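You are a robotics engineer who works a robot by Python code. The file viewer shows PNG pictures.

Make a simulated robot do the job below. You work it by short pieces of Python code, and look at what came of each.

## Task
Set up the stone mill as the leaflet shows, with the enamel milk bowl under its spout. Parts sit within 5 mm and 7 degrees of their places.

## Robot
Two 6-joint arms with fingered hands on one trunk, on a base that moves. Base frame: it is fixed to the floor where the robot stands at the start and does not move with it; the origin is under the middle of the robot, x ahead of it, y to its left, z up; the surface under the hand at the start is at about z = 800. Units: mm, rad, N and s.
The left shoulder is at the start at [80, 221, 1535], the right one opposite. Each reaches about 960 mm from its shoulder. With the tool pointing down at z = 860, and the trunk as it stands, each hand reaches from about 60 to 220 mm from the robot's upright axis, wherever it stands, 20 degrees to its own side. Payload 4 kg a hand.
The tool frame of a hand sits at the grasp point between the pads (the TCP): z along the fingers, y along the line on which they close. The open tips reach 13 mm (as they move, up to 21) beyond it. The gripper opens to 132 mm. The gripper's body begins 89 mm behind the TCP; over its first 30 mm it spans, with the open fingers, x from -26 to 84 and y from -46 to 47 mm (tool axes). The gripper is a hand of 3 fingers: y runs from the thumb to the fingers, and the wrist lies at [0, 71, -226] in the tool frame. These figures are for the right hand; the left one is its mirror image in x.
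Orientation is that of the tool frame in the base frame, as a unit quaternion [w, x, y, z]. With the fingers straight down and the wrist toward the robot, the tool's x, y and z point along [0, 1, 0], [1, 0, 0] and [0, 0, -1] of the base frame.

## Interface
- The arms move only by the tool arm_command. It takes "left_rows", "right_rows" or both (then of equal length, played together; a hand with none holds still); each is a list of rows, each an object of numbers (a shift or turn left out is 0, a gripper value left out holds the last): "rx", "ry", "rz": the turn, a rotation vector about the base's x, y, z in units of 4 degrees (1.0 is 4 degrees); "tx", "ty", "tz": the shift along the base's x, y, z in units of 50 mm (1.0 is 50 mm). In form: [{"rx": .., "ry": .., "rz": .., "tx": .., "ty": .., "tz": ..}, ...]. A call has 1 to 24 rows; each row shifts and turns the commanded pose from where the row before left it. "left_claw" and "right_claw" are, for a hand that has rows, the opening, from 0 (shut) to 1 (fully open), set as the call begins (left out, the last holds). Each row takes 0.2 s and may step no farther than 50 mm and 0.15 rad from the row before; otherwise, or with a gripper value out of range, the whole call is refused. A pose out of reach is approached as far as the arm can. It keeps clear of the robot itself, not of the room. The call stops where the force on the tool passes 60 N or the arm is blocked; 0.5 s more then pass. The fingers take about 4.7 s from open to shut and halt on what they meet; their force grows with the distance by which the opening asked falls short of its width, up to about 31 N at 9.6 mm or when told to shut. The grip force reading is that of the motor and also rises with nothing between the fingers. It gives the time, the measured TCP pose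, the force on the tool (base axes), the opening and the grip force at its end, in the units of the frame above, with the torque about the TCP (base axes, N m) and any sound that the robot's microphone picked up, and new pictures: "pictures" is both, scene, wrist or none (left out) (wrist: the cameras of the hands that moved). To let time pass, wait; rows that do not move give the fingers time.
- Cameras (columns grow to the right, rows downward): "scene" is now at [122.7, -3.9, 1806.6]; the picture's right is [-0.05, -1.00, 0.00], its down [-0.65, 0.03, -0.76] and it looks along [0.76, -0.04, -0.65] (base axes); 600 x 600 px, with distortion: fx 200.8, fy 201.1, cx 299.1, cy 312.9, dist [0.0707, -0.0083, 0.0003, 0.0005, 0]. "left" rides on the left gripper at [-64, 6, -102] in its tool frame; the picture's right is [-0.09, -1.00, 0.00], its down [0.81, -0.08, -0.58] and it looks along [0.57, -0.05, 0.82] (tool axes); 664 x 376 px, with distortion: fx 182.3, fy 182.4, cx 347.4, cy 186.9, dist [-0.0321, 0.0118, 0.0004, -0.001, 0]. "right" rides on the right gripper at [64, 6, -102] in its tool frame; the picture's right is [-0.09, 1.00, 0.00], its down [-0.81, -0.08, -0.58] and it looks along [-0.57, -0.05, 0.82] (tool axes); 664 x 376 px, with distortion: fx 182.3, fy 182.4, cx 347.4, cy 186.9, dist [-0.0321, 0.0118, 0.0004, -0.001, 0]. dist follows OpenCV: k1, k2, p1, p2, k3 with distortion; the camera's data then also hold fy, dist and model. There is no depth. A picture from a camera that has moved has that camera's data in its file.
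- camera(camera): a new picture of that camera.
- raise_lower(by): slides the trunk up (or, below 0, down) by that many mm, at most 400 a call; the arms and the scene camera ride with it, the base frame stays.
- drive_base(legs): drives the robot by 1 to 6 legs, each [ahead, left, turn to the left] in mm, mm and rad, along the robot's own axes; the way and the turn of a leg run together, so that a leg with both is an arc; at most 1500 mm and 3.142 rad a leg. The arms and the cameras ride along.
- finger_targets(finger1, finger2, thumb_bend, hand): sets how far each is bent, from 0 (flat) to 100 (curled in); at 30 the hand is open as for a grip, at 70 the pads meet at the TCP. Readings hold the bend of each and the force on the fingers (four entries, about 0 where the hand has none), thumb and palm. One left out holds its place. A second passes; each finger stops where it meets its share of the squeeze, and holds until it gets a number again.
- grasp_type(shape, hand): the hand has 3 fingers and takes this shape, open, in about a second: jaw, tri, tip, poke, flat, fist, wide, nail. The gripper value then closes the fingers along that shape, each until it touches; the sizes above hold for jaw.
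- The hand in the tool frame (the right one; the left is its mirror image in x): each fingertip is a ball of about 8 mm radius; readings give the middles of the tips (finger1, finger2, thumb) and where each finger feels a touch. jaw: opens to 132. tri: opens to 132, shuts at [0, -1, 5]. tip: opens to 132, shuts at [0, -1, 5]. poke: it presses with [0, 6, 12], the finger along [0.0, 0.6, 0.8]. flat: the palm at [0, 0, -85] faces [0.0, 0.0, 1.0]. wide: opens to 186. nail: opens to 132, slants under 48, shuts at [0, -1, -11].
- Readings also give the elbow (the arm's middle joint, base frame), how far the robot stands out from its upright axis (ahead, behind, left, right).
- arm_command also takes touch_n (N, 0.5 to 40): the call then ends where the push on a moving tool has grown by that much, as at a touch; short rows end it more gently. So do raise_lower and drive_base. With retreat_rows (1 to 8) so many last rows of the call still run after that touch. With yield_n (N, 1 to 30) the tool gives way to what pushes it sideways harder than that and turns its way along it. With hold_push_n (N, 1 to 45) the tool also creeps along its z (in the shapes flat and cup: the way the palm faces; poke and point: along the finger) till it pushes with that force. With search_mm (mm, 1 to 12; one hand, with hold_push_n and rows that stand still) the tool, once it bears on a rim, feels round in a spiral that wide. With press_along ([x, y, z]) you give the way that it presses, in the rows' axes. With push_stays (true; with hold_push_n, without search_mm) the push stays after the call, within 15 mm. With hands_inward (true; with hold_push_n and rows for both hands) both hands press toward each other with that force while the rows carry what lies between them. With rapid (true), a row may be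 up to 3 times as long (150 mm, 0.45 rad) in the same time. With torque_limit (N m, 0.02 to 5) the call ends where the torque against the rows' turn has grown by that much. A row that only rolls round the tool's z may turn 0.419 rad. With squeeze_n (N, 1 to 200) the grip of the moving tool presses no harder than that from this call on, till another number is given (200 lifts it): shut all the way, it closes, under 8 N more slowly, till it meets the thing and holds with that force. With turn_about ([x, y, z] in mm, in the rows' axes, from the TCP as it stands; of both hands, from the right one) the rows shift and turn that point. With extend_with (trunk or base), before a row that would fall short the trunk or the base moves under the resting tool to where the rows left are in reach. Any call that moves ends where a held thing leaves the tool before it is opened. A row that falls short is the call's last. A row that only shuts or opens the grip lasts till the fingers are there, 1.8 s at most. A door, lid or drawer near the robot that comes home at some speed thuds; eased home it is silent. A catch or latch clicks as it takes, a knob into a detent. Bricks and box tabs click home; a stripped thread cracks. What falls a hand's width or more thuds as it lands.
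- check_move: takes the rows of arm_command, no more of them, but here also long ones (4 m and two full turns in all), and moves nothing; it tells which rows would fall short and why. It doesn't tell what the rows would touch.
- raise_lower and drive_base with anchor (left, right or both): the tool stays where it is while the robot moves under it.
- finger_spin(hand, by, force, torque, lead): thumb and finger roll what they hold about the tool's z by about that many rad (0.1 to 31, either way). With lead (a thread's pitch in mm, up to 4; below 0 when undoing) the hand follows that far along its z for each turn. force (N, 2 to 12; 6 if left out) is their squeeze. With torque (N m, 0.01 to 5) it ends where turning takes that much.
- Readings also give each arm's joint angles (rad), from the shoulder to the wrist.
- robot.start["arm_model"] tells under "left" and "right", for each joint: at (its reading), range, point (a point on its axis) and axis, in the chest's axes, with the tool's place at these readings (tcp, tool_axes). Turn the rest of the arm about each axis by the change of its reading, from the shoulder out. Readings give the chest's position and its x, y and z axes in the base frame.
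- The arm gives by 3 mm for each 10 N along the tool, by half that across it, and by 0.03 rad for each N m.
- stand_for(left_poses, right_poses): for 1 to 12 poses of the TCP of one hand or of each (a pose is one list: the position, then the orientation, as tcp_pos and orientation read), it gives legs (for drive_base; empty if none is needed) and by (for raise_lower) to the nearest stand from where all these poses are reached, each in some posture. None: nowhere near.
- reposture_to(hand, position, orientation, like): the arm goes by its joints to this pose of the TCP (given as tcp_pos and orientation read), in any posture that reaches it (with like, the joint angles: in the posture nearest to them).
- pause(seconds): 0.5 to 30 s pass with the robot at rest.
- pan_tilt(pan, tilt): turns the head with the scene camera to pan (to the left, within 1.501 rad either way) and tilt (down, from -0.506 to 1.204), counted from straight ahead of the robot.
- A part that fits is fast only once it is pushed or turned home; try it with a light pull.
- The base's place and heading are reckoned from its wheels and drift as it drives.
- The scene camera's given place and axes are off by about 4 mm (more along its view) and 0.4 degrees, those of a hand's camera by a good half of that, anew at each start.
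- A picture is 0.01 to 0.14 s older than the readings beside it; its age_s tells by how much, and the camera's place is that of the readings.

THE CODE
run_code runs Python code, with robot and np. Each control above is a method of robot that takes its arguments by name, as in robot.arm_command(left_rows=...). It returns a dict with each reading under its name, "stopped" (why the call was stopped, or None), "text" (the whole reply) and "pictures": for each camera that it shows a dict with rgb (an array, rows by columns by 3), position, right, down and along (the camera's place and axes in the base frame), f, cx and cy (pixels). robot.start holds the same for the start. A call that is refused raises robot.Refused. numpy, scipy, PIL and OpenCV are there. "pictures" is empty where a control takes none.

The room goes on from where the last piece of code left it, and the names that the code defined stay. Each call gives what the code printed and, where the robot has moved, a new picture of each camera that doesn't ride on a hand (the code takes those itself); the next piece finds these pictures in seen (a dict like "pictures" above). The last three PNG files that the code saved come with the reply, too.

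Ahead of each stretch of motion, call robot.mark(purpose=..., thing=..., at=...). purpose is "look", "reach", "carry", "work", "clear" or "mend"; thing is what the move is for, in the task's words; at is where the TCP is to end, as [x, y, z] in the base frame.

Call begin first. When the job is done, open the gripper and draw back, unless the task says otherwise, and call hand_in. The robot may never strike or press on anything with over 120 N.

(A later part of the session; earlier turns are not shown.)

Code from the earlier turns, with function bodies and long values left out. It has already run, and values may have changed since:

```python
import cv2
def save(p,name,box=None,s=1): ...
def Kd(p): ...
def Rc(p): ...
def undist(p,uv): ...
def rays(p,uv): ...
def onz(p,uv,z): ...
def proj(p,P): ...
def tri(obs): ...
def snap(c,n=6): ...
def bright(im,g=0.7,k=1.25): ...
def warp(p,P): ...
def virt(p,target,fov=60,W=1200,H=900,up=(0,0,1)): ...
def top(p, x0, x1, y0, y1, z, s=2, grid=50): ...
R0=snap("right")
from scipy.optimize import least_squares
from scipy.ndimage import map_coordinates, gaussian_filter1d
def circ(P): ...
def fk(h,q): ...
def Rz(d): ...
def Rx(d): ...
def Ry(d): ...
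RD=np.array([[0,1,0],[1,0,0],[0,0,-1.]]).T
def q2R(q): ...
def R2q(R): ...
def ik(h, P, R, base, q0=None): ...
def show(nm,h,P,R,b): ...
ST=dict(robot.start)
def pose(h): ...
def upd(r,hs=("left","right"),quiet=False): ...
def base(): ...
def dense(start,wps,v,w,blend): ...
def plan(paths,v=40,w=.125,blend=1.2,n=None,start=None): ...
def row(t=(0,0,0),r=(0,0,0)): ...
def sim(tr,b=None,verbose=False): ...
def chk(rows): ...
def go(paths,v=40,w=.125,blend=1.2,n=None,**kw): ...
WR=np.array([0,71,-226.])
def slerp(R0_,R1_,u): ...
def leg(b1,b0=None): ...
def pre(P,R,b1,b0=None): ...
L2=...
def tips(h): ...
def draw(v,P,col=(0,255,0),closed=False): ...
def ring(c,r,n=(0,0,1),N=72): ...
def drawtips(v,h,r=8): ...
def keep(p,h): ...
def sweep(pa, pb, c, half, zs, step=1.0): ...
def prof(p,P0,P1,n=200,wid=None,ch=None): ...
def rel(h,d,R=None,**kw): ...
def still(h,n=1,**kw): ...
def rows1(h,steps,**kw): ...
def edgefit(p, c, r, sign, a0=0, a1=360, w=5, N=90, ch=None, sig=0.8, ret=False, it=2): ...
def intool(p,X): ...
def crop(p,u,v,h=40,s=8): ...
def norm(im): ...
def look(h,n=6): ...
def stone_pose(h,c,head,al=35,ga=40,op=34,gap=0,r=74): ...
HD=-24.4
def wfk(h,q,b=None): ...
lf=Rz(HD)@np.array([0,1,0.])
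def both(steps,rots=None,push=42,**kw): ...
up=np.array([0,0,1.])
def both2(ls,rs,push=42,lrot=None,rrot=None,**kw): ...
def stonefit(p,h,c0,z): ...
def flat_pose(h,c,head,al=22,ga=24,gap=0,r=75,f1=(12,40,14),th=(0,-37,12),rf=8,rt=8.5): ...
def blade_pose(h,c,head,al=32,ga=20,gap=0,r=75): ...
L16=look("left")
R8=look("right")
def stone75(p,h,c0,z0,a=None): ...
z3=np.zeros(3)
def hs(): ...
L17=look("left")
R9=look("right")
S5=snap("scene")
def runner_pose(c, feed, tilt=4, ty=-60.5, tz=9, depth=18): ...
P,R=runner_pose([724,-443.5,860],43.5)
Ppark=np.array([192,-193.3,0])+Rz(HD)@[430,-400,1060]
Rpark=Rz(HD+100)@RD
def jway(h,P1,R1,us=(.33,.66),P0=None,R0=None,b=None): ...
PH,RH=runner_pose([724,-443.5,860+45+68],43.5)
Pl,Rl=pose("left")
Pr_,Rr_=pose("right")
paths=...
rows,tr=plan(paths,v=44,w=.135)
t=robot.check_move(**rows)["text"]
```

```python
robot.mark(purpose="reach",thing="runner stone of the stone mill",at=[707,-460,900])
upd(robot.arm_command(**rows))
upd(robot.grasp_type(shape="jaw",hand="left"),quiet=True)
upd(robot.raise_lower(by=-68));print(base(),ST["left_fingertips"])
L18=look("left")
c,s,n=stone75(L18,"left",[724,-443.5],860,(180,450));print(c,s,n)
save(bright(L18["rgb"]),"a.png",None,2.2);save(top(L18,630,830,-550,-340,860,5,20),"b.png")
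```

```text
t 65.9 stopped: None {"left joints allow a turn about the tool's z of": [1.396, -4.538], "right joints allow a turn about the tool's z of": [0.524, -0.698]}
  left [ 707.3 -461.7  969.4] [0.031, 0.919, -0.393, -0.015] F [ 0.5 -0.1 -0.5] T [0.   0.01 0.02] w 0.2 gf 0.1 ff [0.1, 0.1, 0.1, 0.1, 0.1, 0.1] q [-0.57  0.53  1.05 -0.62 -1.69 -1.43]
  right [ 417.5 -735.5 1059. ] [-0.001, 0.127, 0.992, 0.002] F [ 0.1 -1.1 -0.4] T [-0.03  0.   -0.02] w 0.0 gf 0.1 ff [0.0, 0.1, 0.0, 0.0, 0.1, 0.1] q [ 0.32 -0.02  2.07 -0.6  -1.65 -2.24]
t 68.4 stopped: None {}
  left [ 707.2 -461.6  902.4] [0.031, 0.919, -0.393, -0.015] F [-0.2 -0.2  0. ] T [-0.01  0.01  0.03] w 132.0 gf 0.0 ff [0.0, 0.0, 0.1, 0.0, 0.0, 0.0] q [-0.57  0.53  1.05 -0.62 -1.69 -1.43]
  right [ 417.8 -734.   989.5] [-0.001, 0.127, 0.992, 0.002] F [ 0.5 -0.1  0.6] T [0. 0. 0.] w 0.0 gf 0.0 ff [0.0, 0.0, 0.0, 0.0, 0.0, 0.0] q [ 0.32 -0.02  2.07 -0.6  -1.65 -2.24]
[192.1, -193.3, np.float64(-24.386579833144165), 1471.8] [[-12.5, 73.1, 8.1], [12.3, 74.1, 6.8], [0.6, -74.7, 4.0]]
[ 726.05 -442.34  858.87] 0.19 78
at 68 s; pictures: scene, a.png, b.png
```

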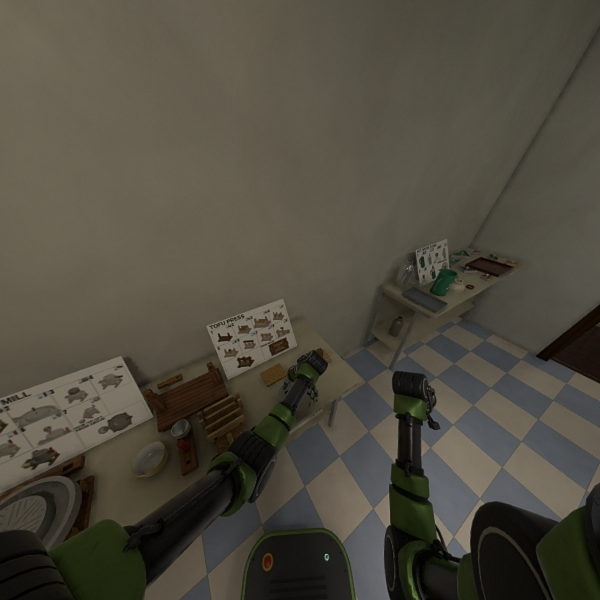

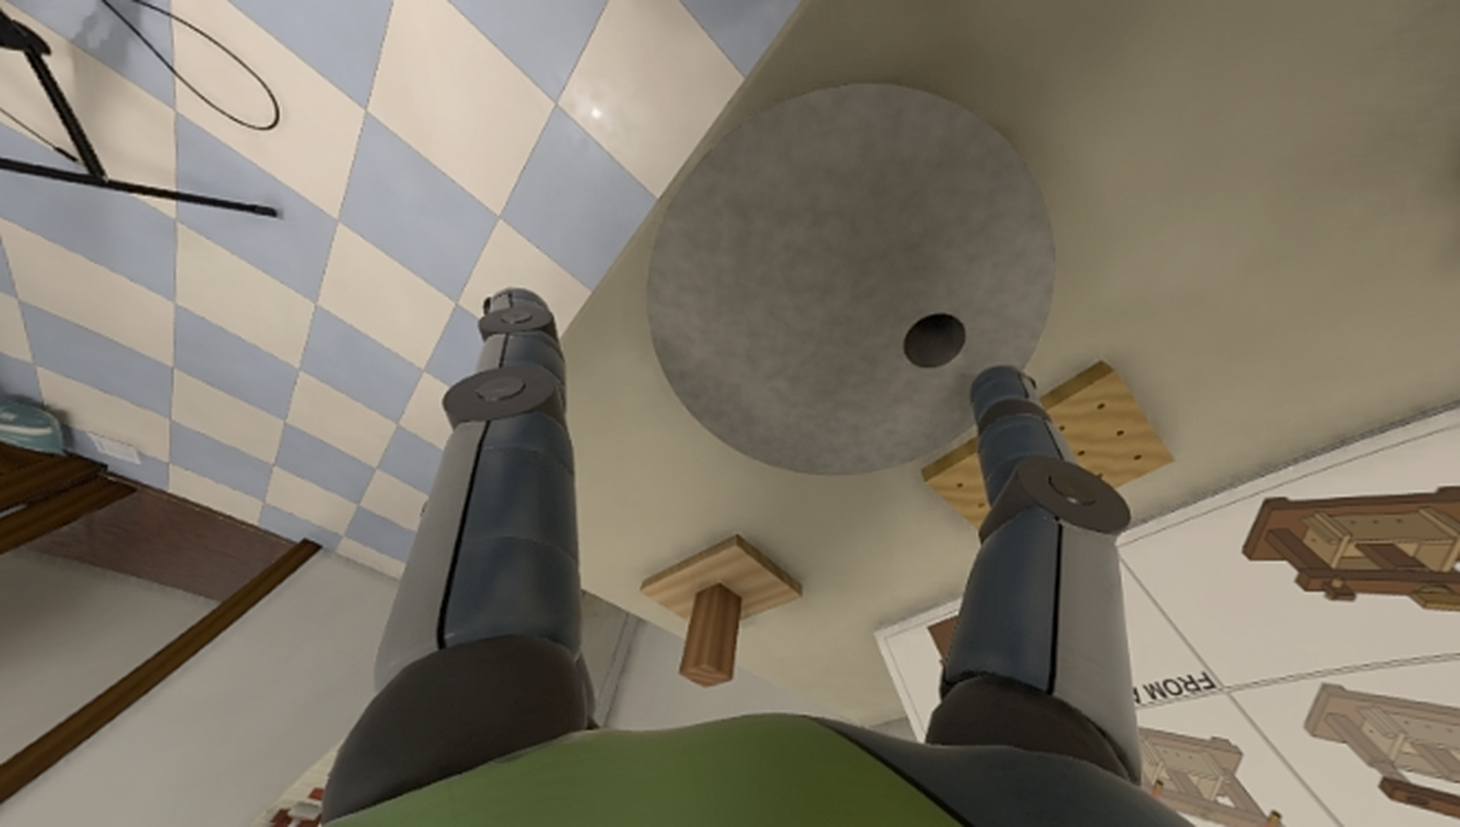

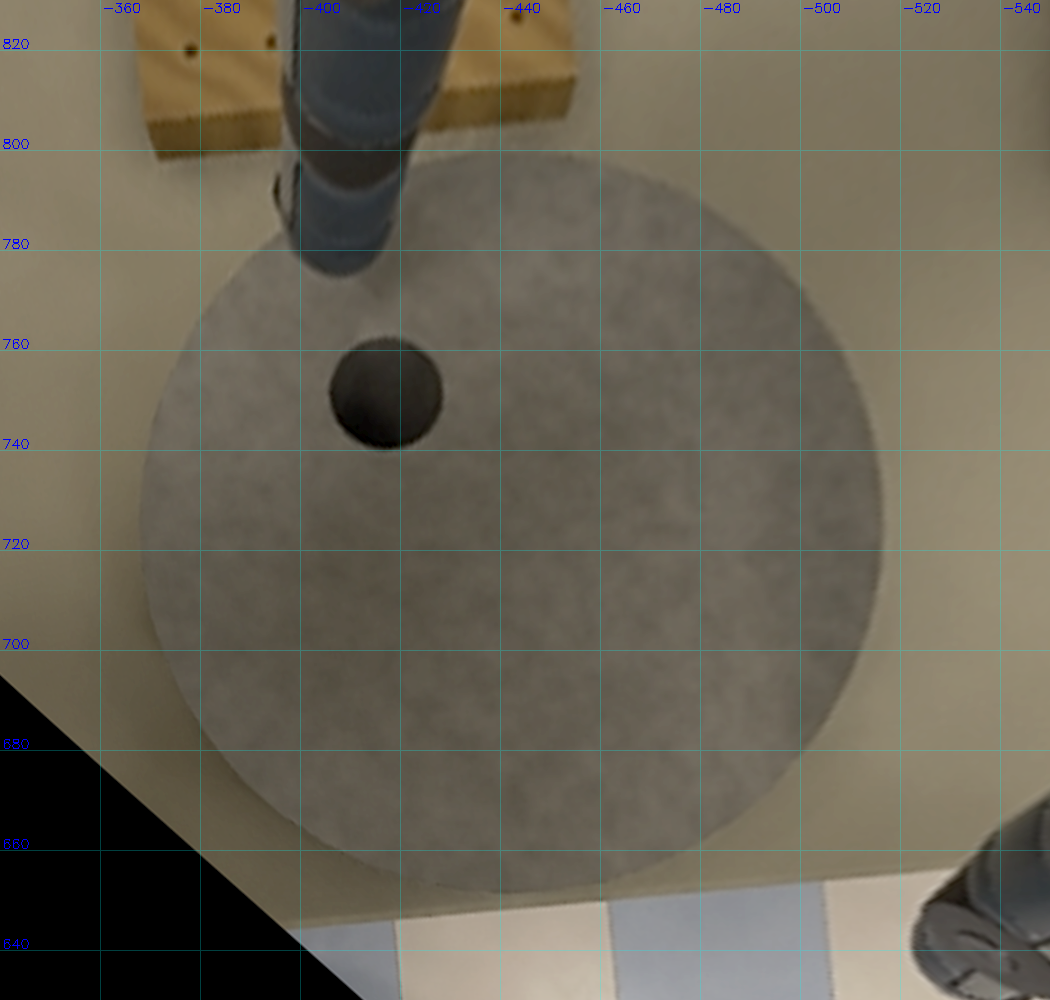

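```python
def runner_fit(p,c0,feed0,a=None):
    c,s,n=stone75(p,"left",c0,c0[2],a or (feed0+20,feed0+335))
    hx=edgefit(p,c+Rz(feed0)@[36,0,0],11.5,1,w=3.5)
    return c,s,n,hx
c,s,n,hx=runner_fit(L18,[726,-442,859],44);feed=np.degrees(np.arctan2(hx[0][1]-c[1],hx[0][0]-c[0]));print(c,s,n,hx,feed)
P,R=runner_pose(c,feed,depth=-16)
d=P-L18["tcp"][0];rel("left",d,R,n=5,left_claw=105/132)
L19=look("left");print(ST["left_fingertips"],ST["left_bend"],L19["tips"])
c,s,n,hx=runner_fit(L19,c,feed);print(c,s,n,hx)
v=virt(L19,L19["tcp"][0],100,1500,1000,up=tuple(L19["tcp"][1][:,0]));drawtips(v,"left");draw(v,ring(c,75),closed=True);draw(v,ring(c+Rz(feed)@[36,0,0],11.5),closed=True);save(v,"a.png")
def toolplane(p,x,s=6):
    P,R=p["tcp"];ys=np.arange(-100,100,1/s);zs=np.arange(-90,40,1/s);Y,Z=np.meshgrid(ys,zs)
    im=bright(warp(p,P+np.stack([np.where(Y>0,x[1],x[0])+0*Y,Y,Z],-1)@R.T),.6).copy();ov=im.copy()
    for y in range(-100,100,10): cv2.line(ov,((y+100)*s,0),((y+100)*s,2000),(0,255,255),1);cv2.putText(im,str(y),((y+100)*s,12),0,.4,(255,0,0),1)
    for z in range(-90,40,10): cv2.line(ov,(0,(z+90)*s),(2000,(z+90)*s),(0,255,255),1);cv2.putText(im,str(z),(0,(z+90)*s),0,.4,(255,0,0),1)
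    return cv2.addWeighted(ov,.2,im,.8,0)
save(toolplane(L19,(0,-12)),"b.png")
```

```text
[ 726.15 -442.5   858.73] 0.2 80 (array([ 752.11, -417.2 ,   11.45]), 0.1, 90) 44.256582038278076
t 70.0 stopped: None {"left joints allow a turn about the tool's z of": [1.396, -4.538]}
  left [ 706.9 -458.6  887.2] [0.03, 0.92, -0.389, -0.015] F [-0.8  0.9 -0.7] T [ 0.03  0.03 -0.02] w 104.5 gf 0.0 ff [0.1, 0.0, 0.0, 0.0, 0.0, 0.1] q [-0.56  0.53  1.01 -0.62 -1.66 -1.4 ]
[[-11.7, 60.2, 4.8], [12.1, 60.2, 4.9], [0.3, -62.7, 4.4]] [38.0, 38.0, 38.0] [[ 656.25 -492.05  886.27]
 [ 672.83 -509.12  886.07]
 [ 752.54 -415.15  878.38]]
[ 726.35 -441.87  858.73] 0.17 67 (array([ 752.34, -416.69,   11.54]), 0.11, 65)
at 70 s; pictures: scene, a.png, b.png
```

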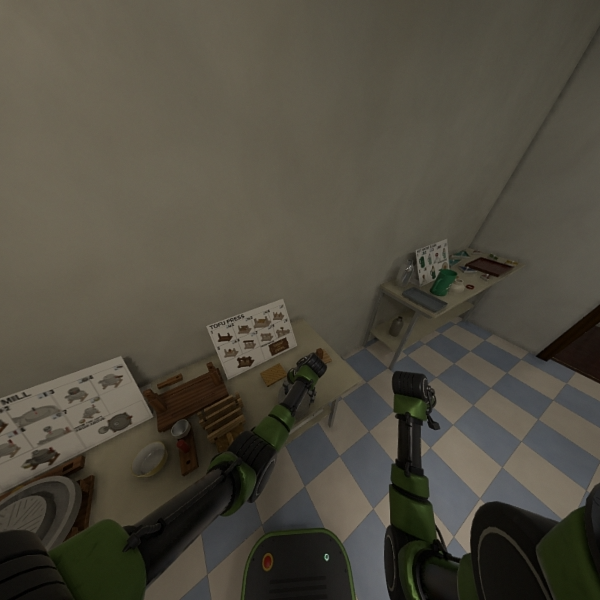

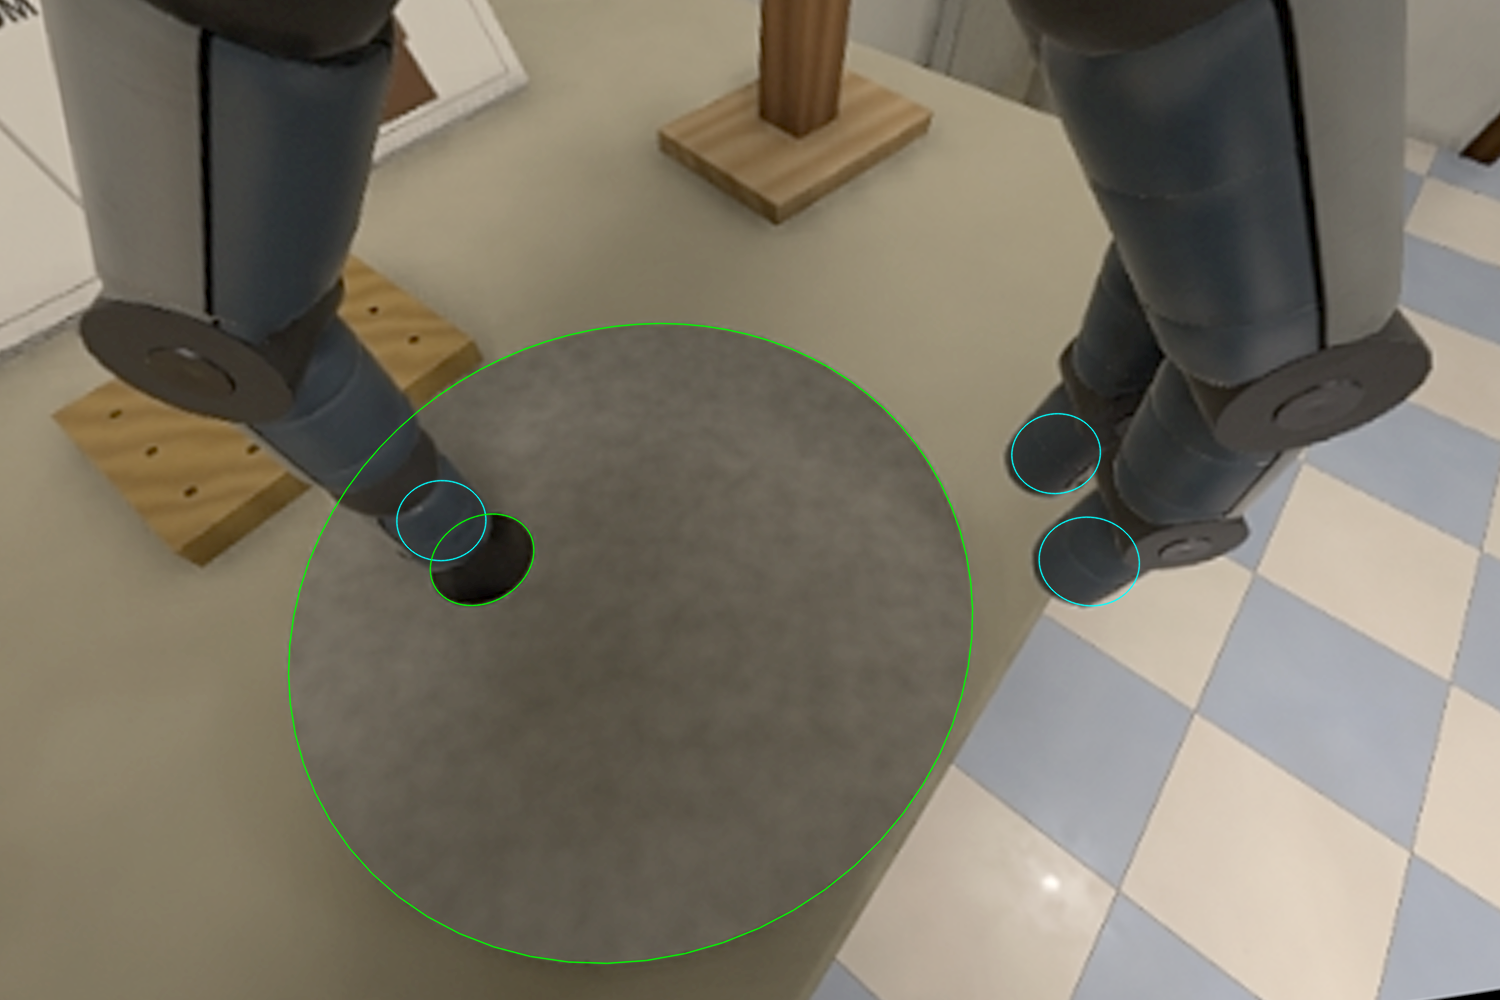

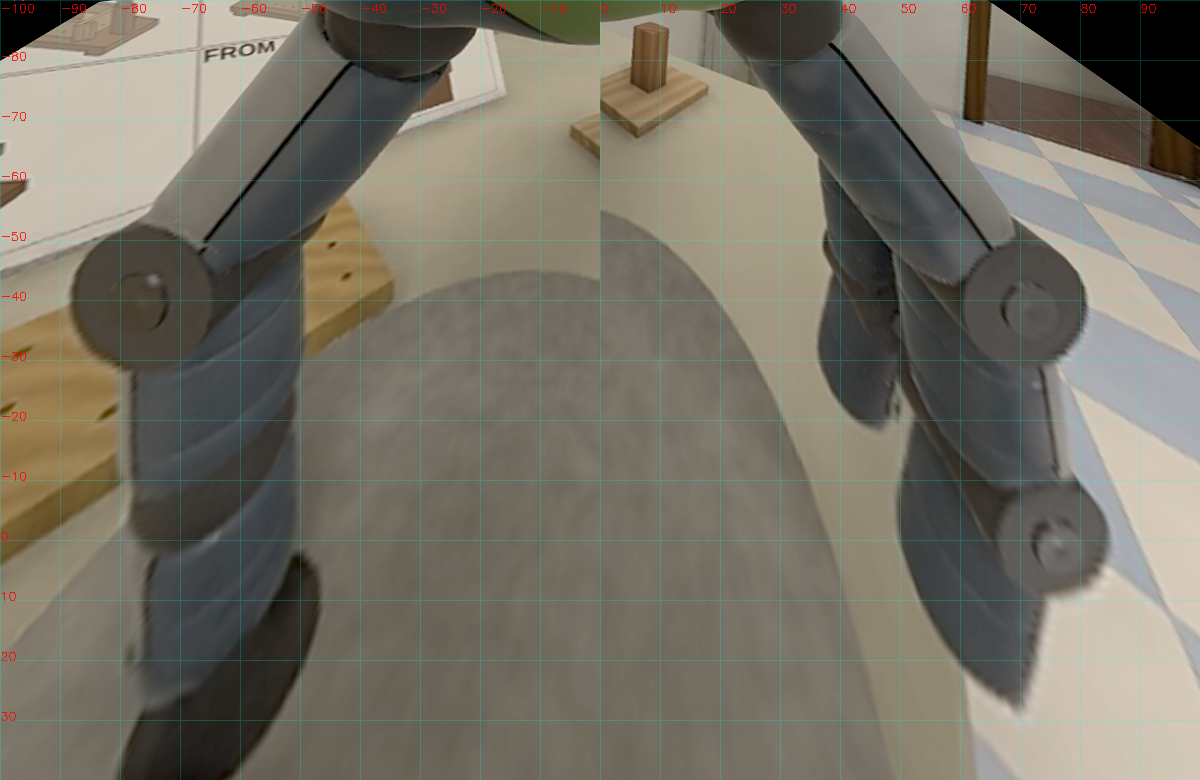

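```python
d=Rz(feed)@np.array([-1.3,-1.3,0])
robot.mark(purpose="reach",thing="runner stone of the stone mill",at=[707,-460,844])
r=rows1("left",[d-5*up]+[-4.85*up]*8,touch_n=5)
L20=look("left");print(L20["tips"])
if r["stopped"] is None:
    r=still("left",1,left_claw=0,squeeze_n=200);print(ST["left_fingertips"])
L21=look("left")
print(runner_fit(L21,c,feed,(feed+30,feed+150)))
save(np.vstack([bright(L20["rgb"]),bright(L21["rgb"])]),"a.png",None,1.8)
```

```text
t 72.4 stopped: None {'left_touch': [None, None, [0.3, -71.1, -18.7]], "left joints allow a turn about the tool's z of": [1.396, -0.524]}
  left [ 707.8 -460.4  845.5] [0.029, 0.921, -0.389, -0.015] F [-0.4 -1.   0.4] T [ 0.09 -0.02  0.01] w 104.2 gf 0.0 ff [0.0, 0.1, 0.0, 0.0, 0.9, 0.0] q [-0.57  0.57  0.81 -0.62 -1.53 -1.31]
[[ 656.47 -493.89  844.42]
 [ 673.06 -510.96  844.22]
 [ 751.55 -417.57  836.85]]
t 73.6 stopped: None {'left_mean force': [-0.11, 0.23, 0.08], 'left_touch': [[-9.6, 50.5, 4.8], [10.2, 50.2, 5.5], [-0.4, -48.6, 4.2]], 'right_mean force': [-0.06, -0.01, 0.11], "left joints allow a turn about the tool's z of": [1.396, -0.524]}
  left [ 707.4 -458.5  844.3] [0.029, 0.921, -0.389, -0.016] F [ 1.1  2.  -1. ] T [ 0.   -0.06  0.01] w 91.4 gf 30.9 ff [15.0, 15.4, 0.0, 0.1, 32.4, 0.1] q [-0.56  0.58  0.8  -0.62 -1.53 -1.31]
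[[-11.6, 55.4, 4.9], [12.0, 55.2, 5.0], [-0.1, -55.0, 3.8]]
(array([ 725.52, -441.84,  859.01]), 0.13, 66, (array([ 751.11, -416.47,   11.73]), 0.11, 56))
at 74 s; pictures: scene, a.png
```

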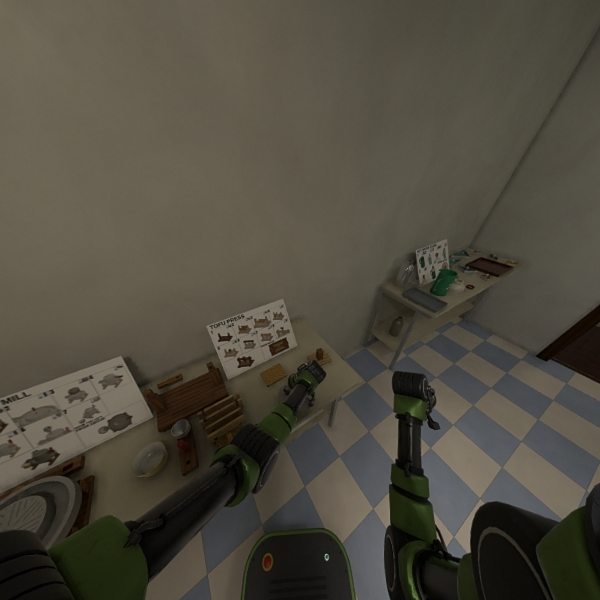

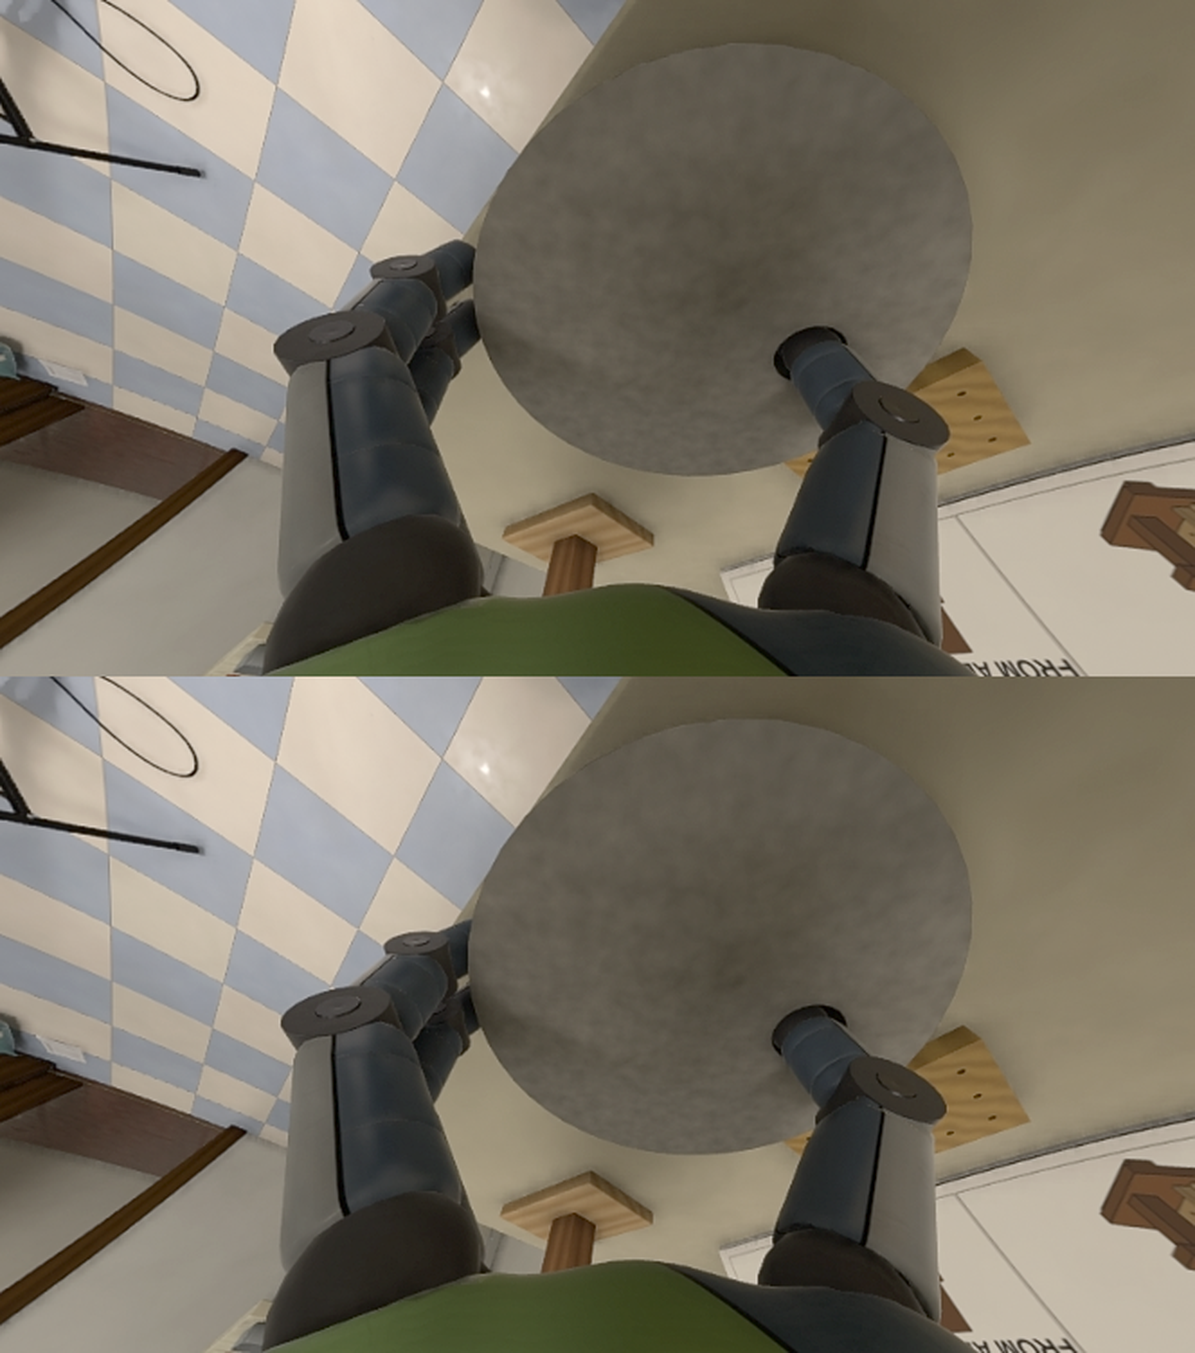

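```python
def circle3(p,c,nrm,r=75,w=5,sign=0,mask=None,it=3,N=180,ch=None,fixn=False):
    c=np.array(c,float);nrm=np.array(nrm,float);o=np.array(p["position"]);img=p["rgb"].astype(float);H,W=img.shape[:2]
    for k in range(it):
        dirs=ring([0,0,0],1,nrm,N);rr=np.arange(r-w,r+w,.1);P=c+dirs[:,None]*rr[None,:,None];uv=proj(p,P)
        G=[gaussian_filter1d(map_coordinates(img[...,j],[uv[...,1],uv[...,0]],order=3,mode="nearest"),7,axis=1,order=1,mode="nearest") for j in range(3)]
        g=np.sqrt(sum(x*x for x in G)+6*(G[0]-G[2])**2) if sign==0 else sign*sum(G)
        j=g.argmax(1);E=P[np.arange(N),j];u=uv[np.arange(N),j]
        m=(g.max(1)>.4*np.median(g.max(1)))&(u[:,0]>2)&(u[:,1]>2)&(u[:,0]<W-3)&(u[:,1]<H-3)&(j>2)&(j<len(rr)-3)
        if mask is not None: m&=mask(E,u)
        D=E-o
        def res(x,mm):
            n_=nrm/nrm[2] if fixn else np.array([x[3],x[4],1.]);t=((x[:3]-o)@n_)/(D[mm]@n_);return np.linalg.norm(o+D[mm]*t[:,None]-x[:3],axis=1)-r
        x=np.r_[c,nrm[:2]/nrm[2]]
        for q in range(2):
            x=least_squares(res,x,args=(m,),loss="cauchy",f_scale=.4,x_scale=[1,1,1,.01,.01]).x
            if q==0: m&=np.abs(res(x,np.ones(N,bool)))<.8
        c=x[:3]
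        if not fixn: nrm=np.array([x[3],x[4],1.]);nrm/=np.linalg.norm(nrm)
        w=max(2,w*.6)
    return c,nrm,round(float(np.std(res(x,m))),2),int(m.sum())
def held_runner(p,ct=(0,-24,-16.5),nt=(0,.07,-1)):
    P,R=p["tcp"];c,nn,s,n=circle3(p,P+R@np.array(ct),R@np.array(nt),w=7)
    print("top",c,"tilt deg",np.degrees(nn[:2]),"in tool",intool(p,c),np.degrees(R.T@nn)[:2],s,n,"bottom",c-57.5*nn);return c,nn
held_runner(L21)
robot.mark(purpose="carry",thing="runner stone of the stone mill",at=[716,366,978])
r=rows1("left",[3*up,4*up,5*up,5*up,3*up,z3,z3]);print(ST["left_fingertips"])
L22=look("left");c,nn=held_runner(L22)
v=virt(L22,c,100,1300,1000,up=tuple(L22["tcp"][1][:,0]));draw(v,ring(c,75,nn),closed=True);save(v,"a.png")
```

```text
top [ 725.5  -441.71  858.6 ] tilt deg [ 0.28 -0.1 ] in tool [ -0.13 -23.99 -16.51] [-0.09  3.69] 0.17 150 bottom [ 725.22 -441.6   801.1 ]
t 75.4 stopped: None {'left_mean force': [0.57, 0.79, -23.65], 'left_touch': [[-10.0, 51.0, 6.3], [10.3, 49.7, 4.4], [0.0, -48.9, 2.2]], 'right_mean force': [-0.08, 0.27, 0.01], "left joints allow a turn about the tool's z of": [1.396, -0.873]}
  left [ 707.7 -459.7  863.1] [0.036, 0.92, -0.389, -0.019] F [  0.3  -0.1 -25.2] T [-0.32  0.29 -0.02] w 91.4 gf 31.1 ff [15.7, 15.9, 0.1, 0.0, 34.4, 0.1] q [-0.56  0.54  0.92 -0.61 -1.59 -1.36]
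[[-11.6, 55.4, 4.9], [12.0, 55.2, 5.0], [0.3, -54.4, 4.2]]
top [ 727.39 -442.76  873.47] tilt deg [1.46 0.13] in tool [  0.82 -24.83 -13.01] [0.59 3.56] 0.38 77 bottom [ 725.92 -442.89  815.99]
at 75 s; pictures: scene, a.png
```

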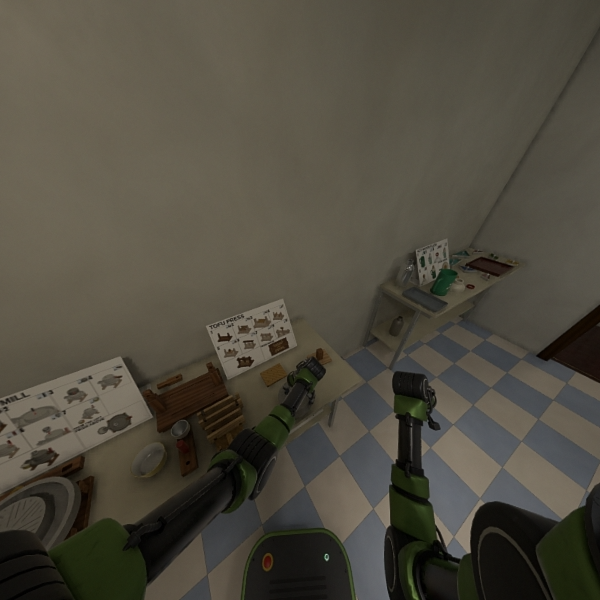

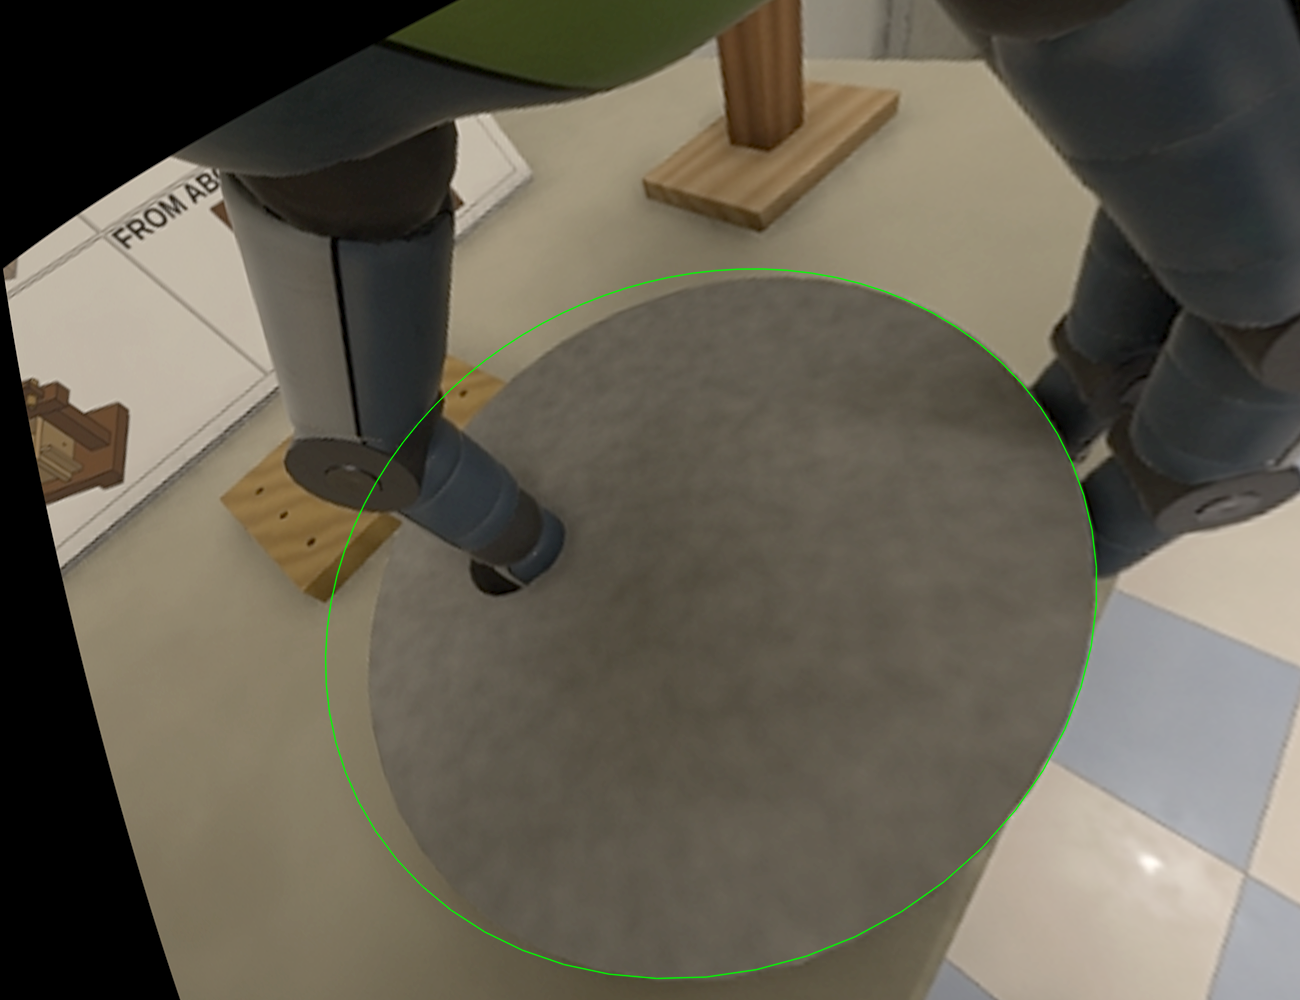

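```python
def held_runner(p,show_=False):
    P,R=p["tcp"];best=None
    for t in (4,0,-4,-8):
        for dz in (0,3):
            ct=np.array([0,-24,-11.5+dz-75*np.sin(np.radians(t))]);nt=[0,np.sin(np.radians(t)),-1]
            try: f=circle3(p,P+R@ct,R@np.array(nt),w=6)
            except Exception as e: continue
            if best is None or f[3]>best[3]: best=f
    c,nn,s,n=best
    print("top",c,"tilt deg",np.degrees(nn[:2]),"in tool",intool(p,c),np.degrees(R.T@nn)[:2],s,n,"bottom",c-57.5*nn,"lowest",round(ring(c-57.5*nn,75,nn)[:,2].min(),1))
    if show_:
        v=virt(p,c,100,1200,950,up=tuple(R[:,0]));draw(v,ring(c,75,nn),closed=True);save(v,"a.png")
    return c,nn
c,nn=held_runner(L22,True)
L22b=look("left");held_runner(L22b)
save(np.hstack([crop(p,450,195,45,8) for p in (L21,L22)]),"b.png")
```

```text
top [ 727.06 -441.58  867.53] tilt deg [5.39 5.04] in tool [ -0.22 -25.9   -7.14] [-0.19 -2.7 ] 0.17 155 bottom [ 721.65 -446.64  810.51] lowest 800.9
top [ 727.04 -441.58  867.54] tilt deg [5.36 5.03] in tool [ -0.24 -25.88  -7.14] [-0.2  -2.68] 0.18 156 bottom [ 721.65 -446.63  810.51] lowest 800.9
at 75 s; pictures: a.png, b.png
```

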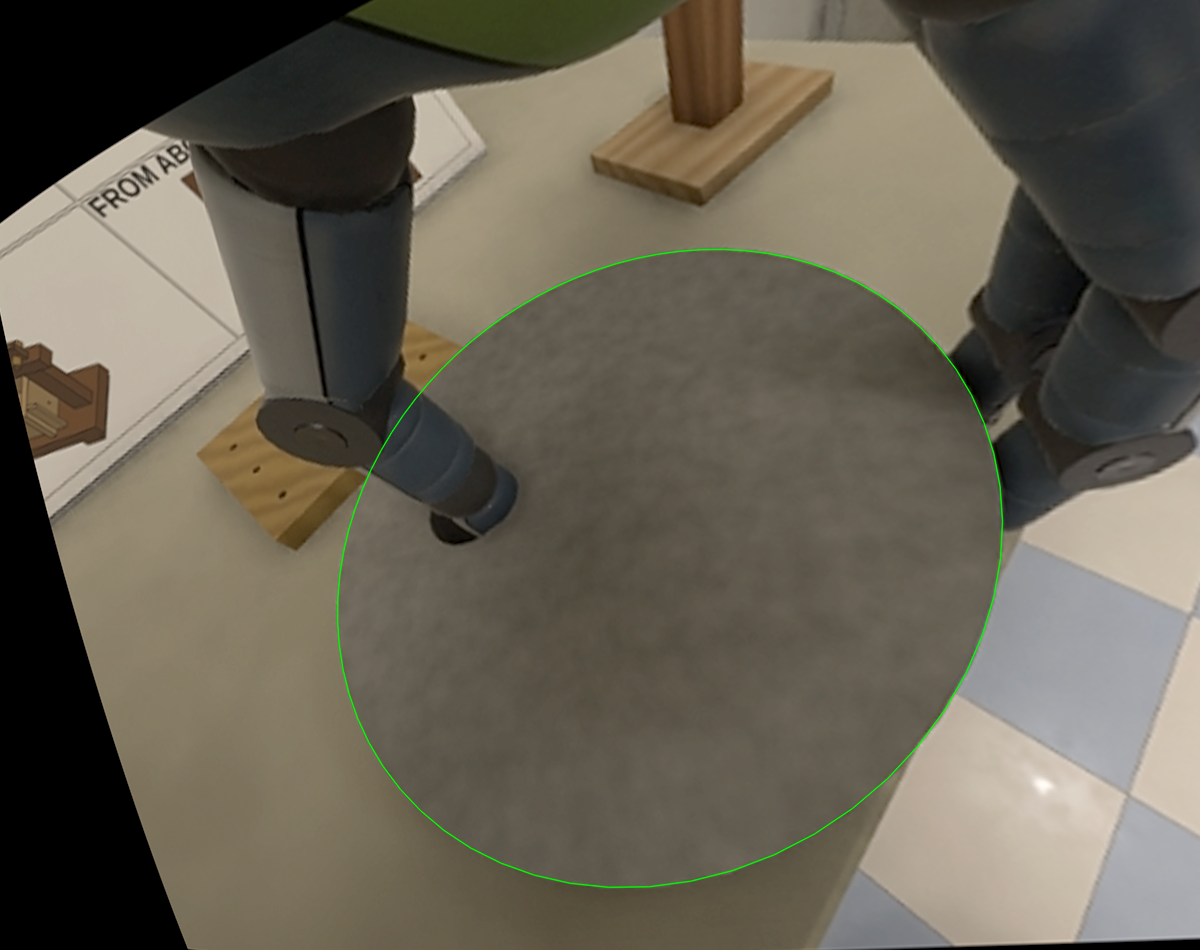

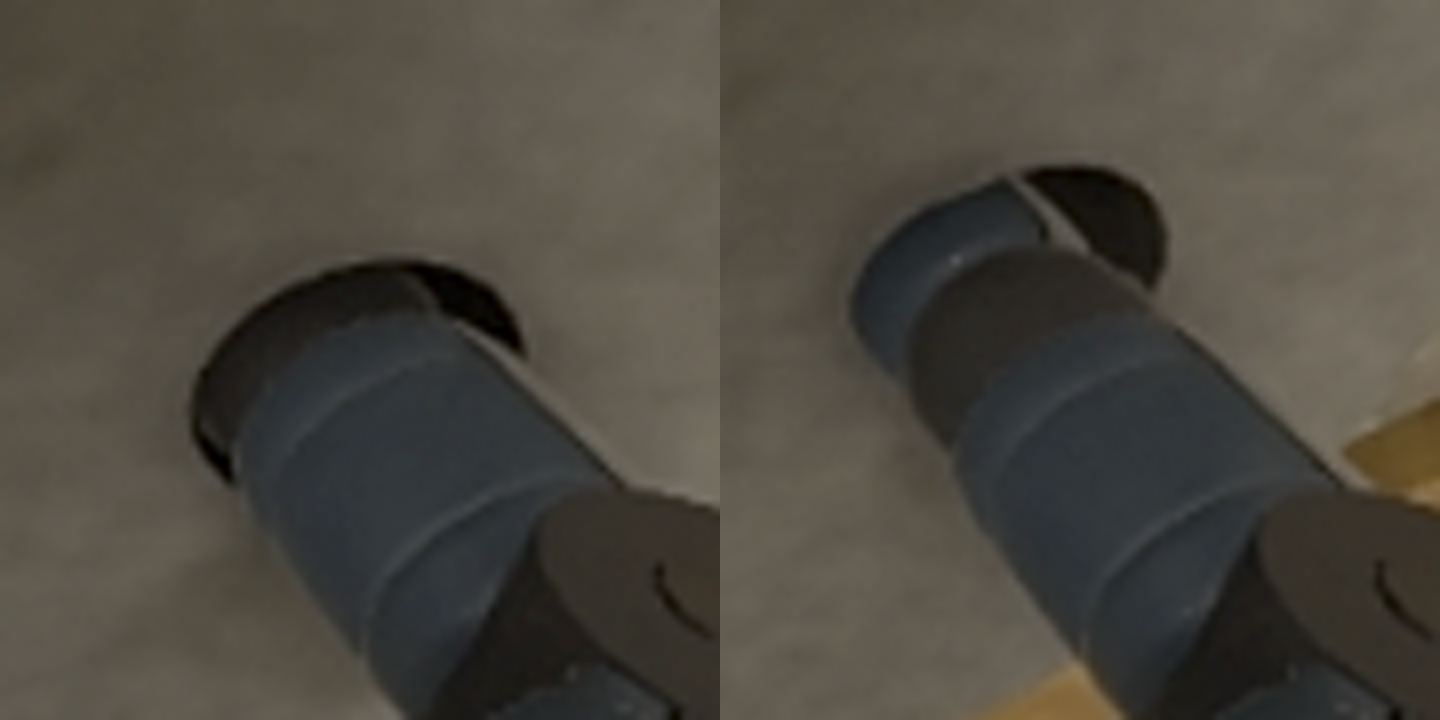

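```python
HR=57.5
def stone_frame(low,feed,th):
    # stone tipped by th about its low bottom edge (on the feed side); returns top centre and rotation
    M=Rz(feed)@Ry(th);return np.array(low,float)+M@[-75,0,HR],M
Pg,Rg=runner_pose([0,0,0],0,tilt=5,ty=-59.2,tz=4,depth=28)
def hand_for(low,feed,th):
    c,M=stone_frame(low,feed,th);return c+M@Pg,M@Rg
def lowpt(c,feed,z): return np.array([c[0],c[1],z])+Rz(feed)@[75,0,0]
for cz in (1472,1540):
  b=[192,-193.3,HD,cz];print(cz)
  for th in (32,):
    show("tip","left",*hand_for(lowpt([725.5,-441.7],44,801),44,th),b)
    show("lift","left",*hand_for(lowpt([725.5,-441.7],44,890),44,th),b)
    show("mid","left",*hand_for(lowpt([735,-250],48,925),48,th),b)
    show("mid","left",*hand_for(lowpt([740,-50],55,935),55,th),b)
    show("mid","left",*hand_for(lowpt([740,130],70,955),70,th),b)
    show("mid","left",*hand_for(lowpt([725,290],85,972),85,th),b)
    show("over","left",*hand_for(lowpt([713.5,391],95,960),95,th),b)
    show("edge","left",*hand_for(lowpt([713.5,391],95,934),95,th),b)
    show("on","left",*hand_for(lowpt([713.5,391],95,934),95,0),b)
print("mallet top",tri([(L2,np.array([365,88])/2.4),(R0,np.array([828,205])/2.4)]),"peg",tri([(L2,np.array([524,203])/2.4),(R0,np.array([868,92])/2.4)]))
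```

```text
1472
tip       left   err   0.0 marg 0.48 [-0.26  0.51  1.02 -0.05 -1.53 -1.69] elbow [ 528. -163. 1165.] wrist [ 792. -378. 1113.]
lift      left   err   0.0 marg 0.22 [-0.26  0.5   1.29 -0.05 -1.79 -1.7 ] elbow [ 526. -162. 1163.] wrist [ 792. -378. 1202.]
mid       left   err   0.0 marg 0.01 [ 0.09  0.28  1.74 -0.05 -2.   -1.99] elbow [ 491.  -73. 1123.] wrist [ 797. -182. 1237.]
mid       left   err   9.0 marg 0.00 [ 0.55  0.21  1.85 -0.04 -2.01 -2.32] elbow [ 474.  -13. 1114.] wrist [ 791.   26. 1241.]
mid       left   err  10.3 marg 0.00 [ 0.96  0.33  1.73 -0.04 -2.01 -2.47] elbow [ 497.   54. 1131.] wrist [ 771.  217. 1260.]
mid       left   err   0.0 marg 0.04 [ 1.26  0.55  1.46 -0.04 -1.97 -2.5 ] elbow [ 514.  141. 1173.] wrist [ 733.  382. 1284.]
over      left   err   0.0 marg 0.20 [ 1.4   0.72  1.12 -0.04 -1.8  -2.47] elbow [ 515.  202. 1216.] wrist [ 706.  483. 1272.]
edge      left   err   0.0 marg 0.27 [ 1.4   0.71  1.07 -0.04 -1.74 -2.46] elbow [ 513.  199. 1213.] wrist [ 706.  483. 1246.]
on        left   err   0.0 marg 0.51 [ 1.19  0.35  1.56 -0.47 -1.5  -2.31] elbow [ 478.   86. 1133.] wrist [ 720.  318. 1209.]
1540
tip       left   err   0.0 marg 0.63 [-0.26  0.6   0.67 -0.05 -1.26 -1.68] elbow [ 547. -179. 1252.] wrist [ 792. -378. 1113.]
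lift      left   err   0.0 marg 0.41 [-0.26  0.5   1.09 -0.05 -1.59 -1.69] elbow [ 525. -162. 1231.] wrist [ 792. -378. 1202.]
mid       left   err   0.0 marg 0.19 [ 0.09  0.23  1.6  -0.05 -1.81 -1.98] elbow [ 476.  -68. 1185.] wrist [ 797. -182. 1237.]
mid       left   err   0.0 marg 0.16 [ 0.55  0.17  1.72 -0.04 -1.85 -2.31] elbow [ 458.  -15. 1177.] wrist [ 793.   25. 1247.]
mid       left   err   0.0 marg 0.15 [ 0.96  0.29  1.61 -0.04 -1.86 -2.47] elbow [ 483.   45. 1192.] wrist [ 771.  216. 1267.]
mid       left   err   0.0 marg 0.21 [ 1.26  0.5   1.34 -0.04 -1.8  -2.5 ] elbow [ 504.  131. 1230.] wrist [ 733.  382. 1284.]
over      left   err   0.0 marg 0.39 [ 1.4   0.71  0.95 -0.04 -1.62 -2.46] elbow [ 512.  198. 1280.] wrist [ 706.  483. 1272.]
edge      left   err   0.0 marg 0.47 [ 1.4   0.71  0.87 -0.04 -1.54 -2.46] elbow [ 513.  199. 1281.] wrist [ 706.  483. 1246.]
on        left   err   0.0 marg 0.68 [ 1.19  0.32  1.39 -0.48 -1.33 -2.22] elbow [ 472.   80. 1197.] wrist [ 720.  318. 1209.]
mallet top (array([ 651.76, -154.53,  860.7 ]), [3.2, 3.2]) peg (array([ 674.7 , -114.74,  856.03]), [0.7, 0.7])
at 75 s; pictures: none, as the robot has not moved
```

```python
def pivot(h,pt,rotvec_deg,ks,shift=(0,0,0),**kw):
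    rs=[row(np.array(shift,float)*k,np.array(rotvec_deg)*k) for k in ks]
    return upd(robot.arm_command(**{h+"_rows":rs},turn_about=[float(x) for x in np.array(pt)-pose(h)[0]],**kw),(h,))
def ease(n,a=.4):
    sp=np.array([min(1,a*(i+1),a*(n-i)) for i in range(n)]);return sp/sp.sum()
def lowest(c,nn):
    g=ring(c-HR*nn,75,nn,720);return g[g[:,2].argmin()]
robot.mark(purpose="mend",thing="runner stone of the stone mill",at=[707,-459,840])
low=lowest(c,nn);ax=np.cross(nn,up);ax/=np.linalg.norm(ax);print(low)
pivot("left",low,ax*6.8,ease(5))
L23=look("left");c,nn=held_runner(L23,True);print(ST["left_fingertips"])
```

```text
[ 775.83 -395.68  800.86]
t 77.1 stopped: None {'left_touch': [[-9.6, 50.2, 5.9], [9.6, 49.9, 4.9], [0.4, -48.3, 1.4]], "left joints allow a turn about the tool's z of": [1.571, -0.349]}
  left [ 705.4 -464.7  853.6] [-0.024, 0.92, -0.391, 0.011] F [  0.5   0.4 -23.3] T [-0.29  0.29 -0.05] w 91.7 gf 31.2 ff [16.7, 16.5, 0.0, 0.1, 33.3, 0.0] q [-0.62  0.6   0.76 -0.72 -1.58 -1.25]
top [ 723.75 -448.27  860.36] tilt deg [0.39 0.36] in tool [ -0.2  -25.85  -6.12] [ 0.07 -3.5 ] 0.14 155 bottom [ 723.35 -448.63  802.86] lowest 802.2
[[-11.6, 55.4, 4.9], [12.0, 55.2, 5.0], [0.3, -54.4, 4.2]]
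at 77 s; pictures: scene, a.png
```

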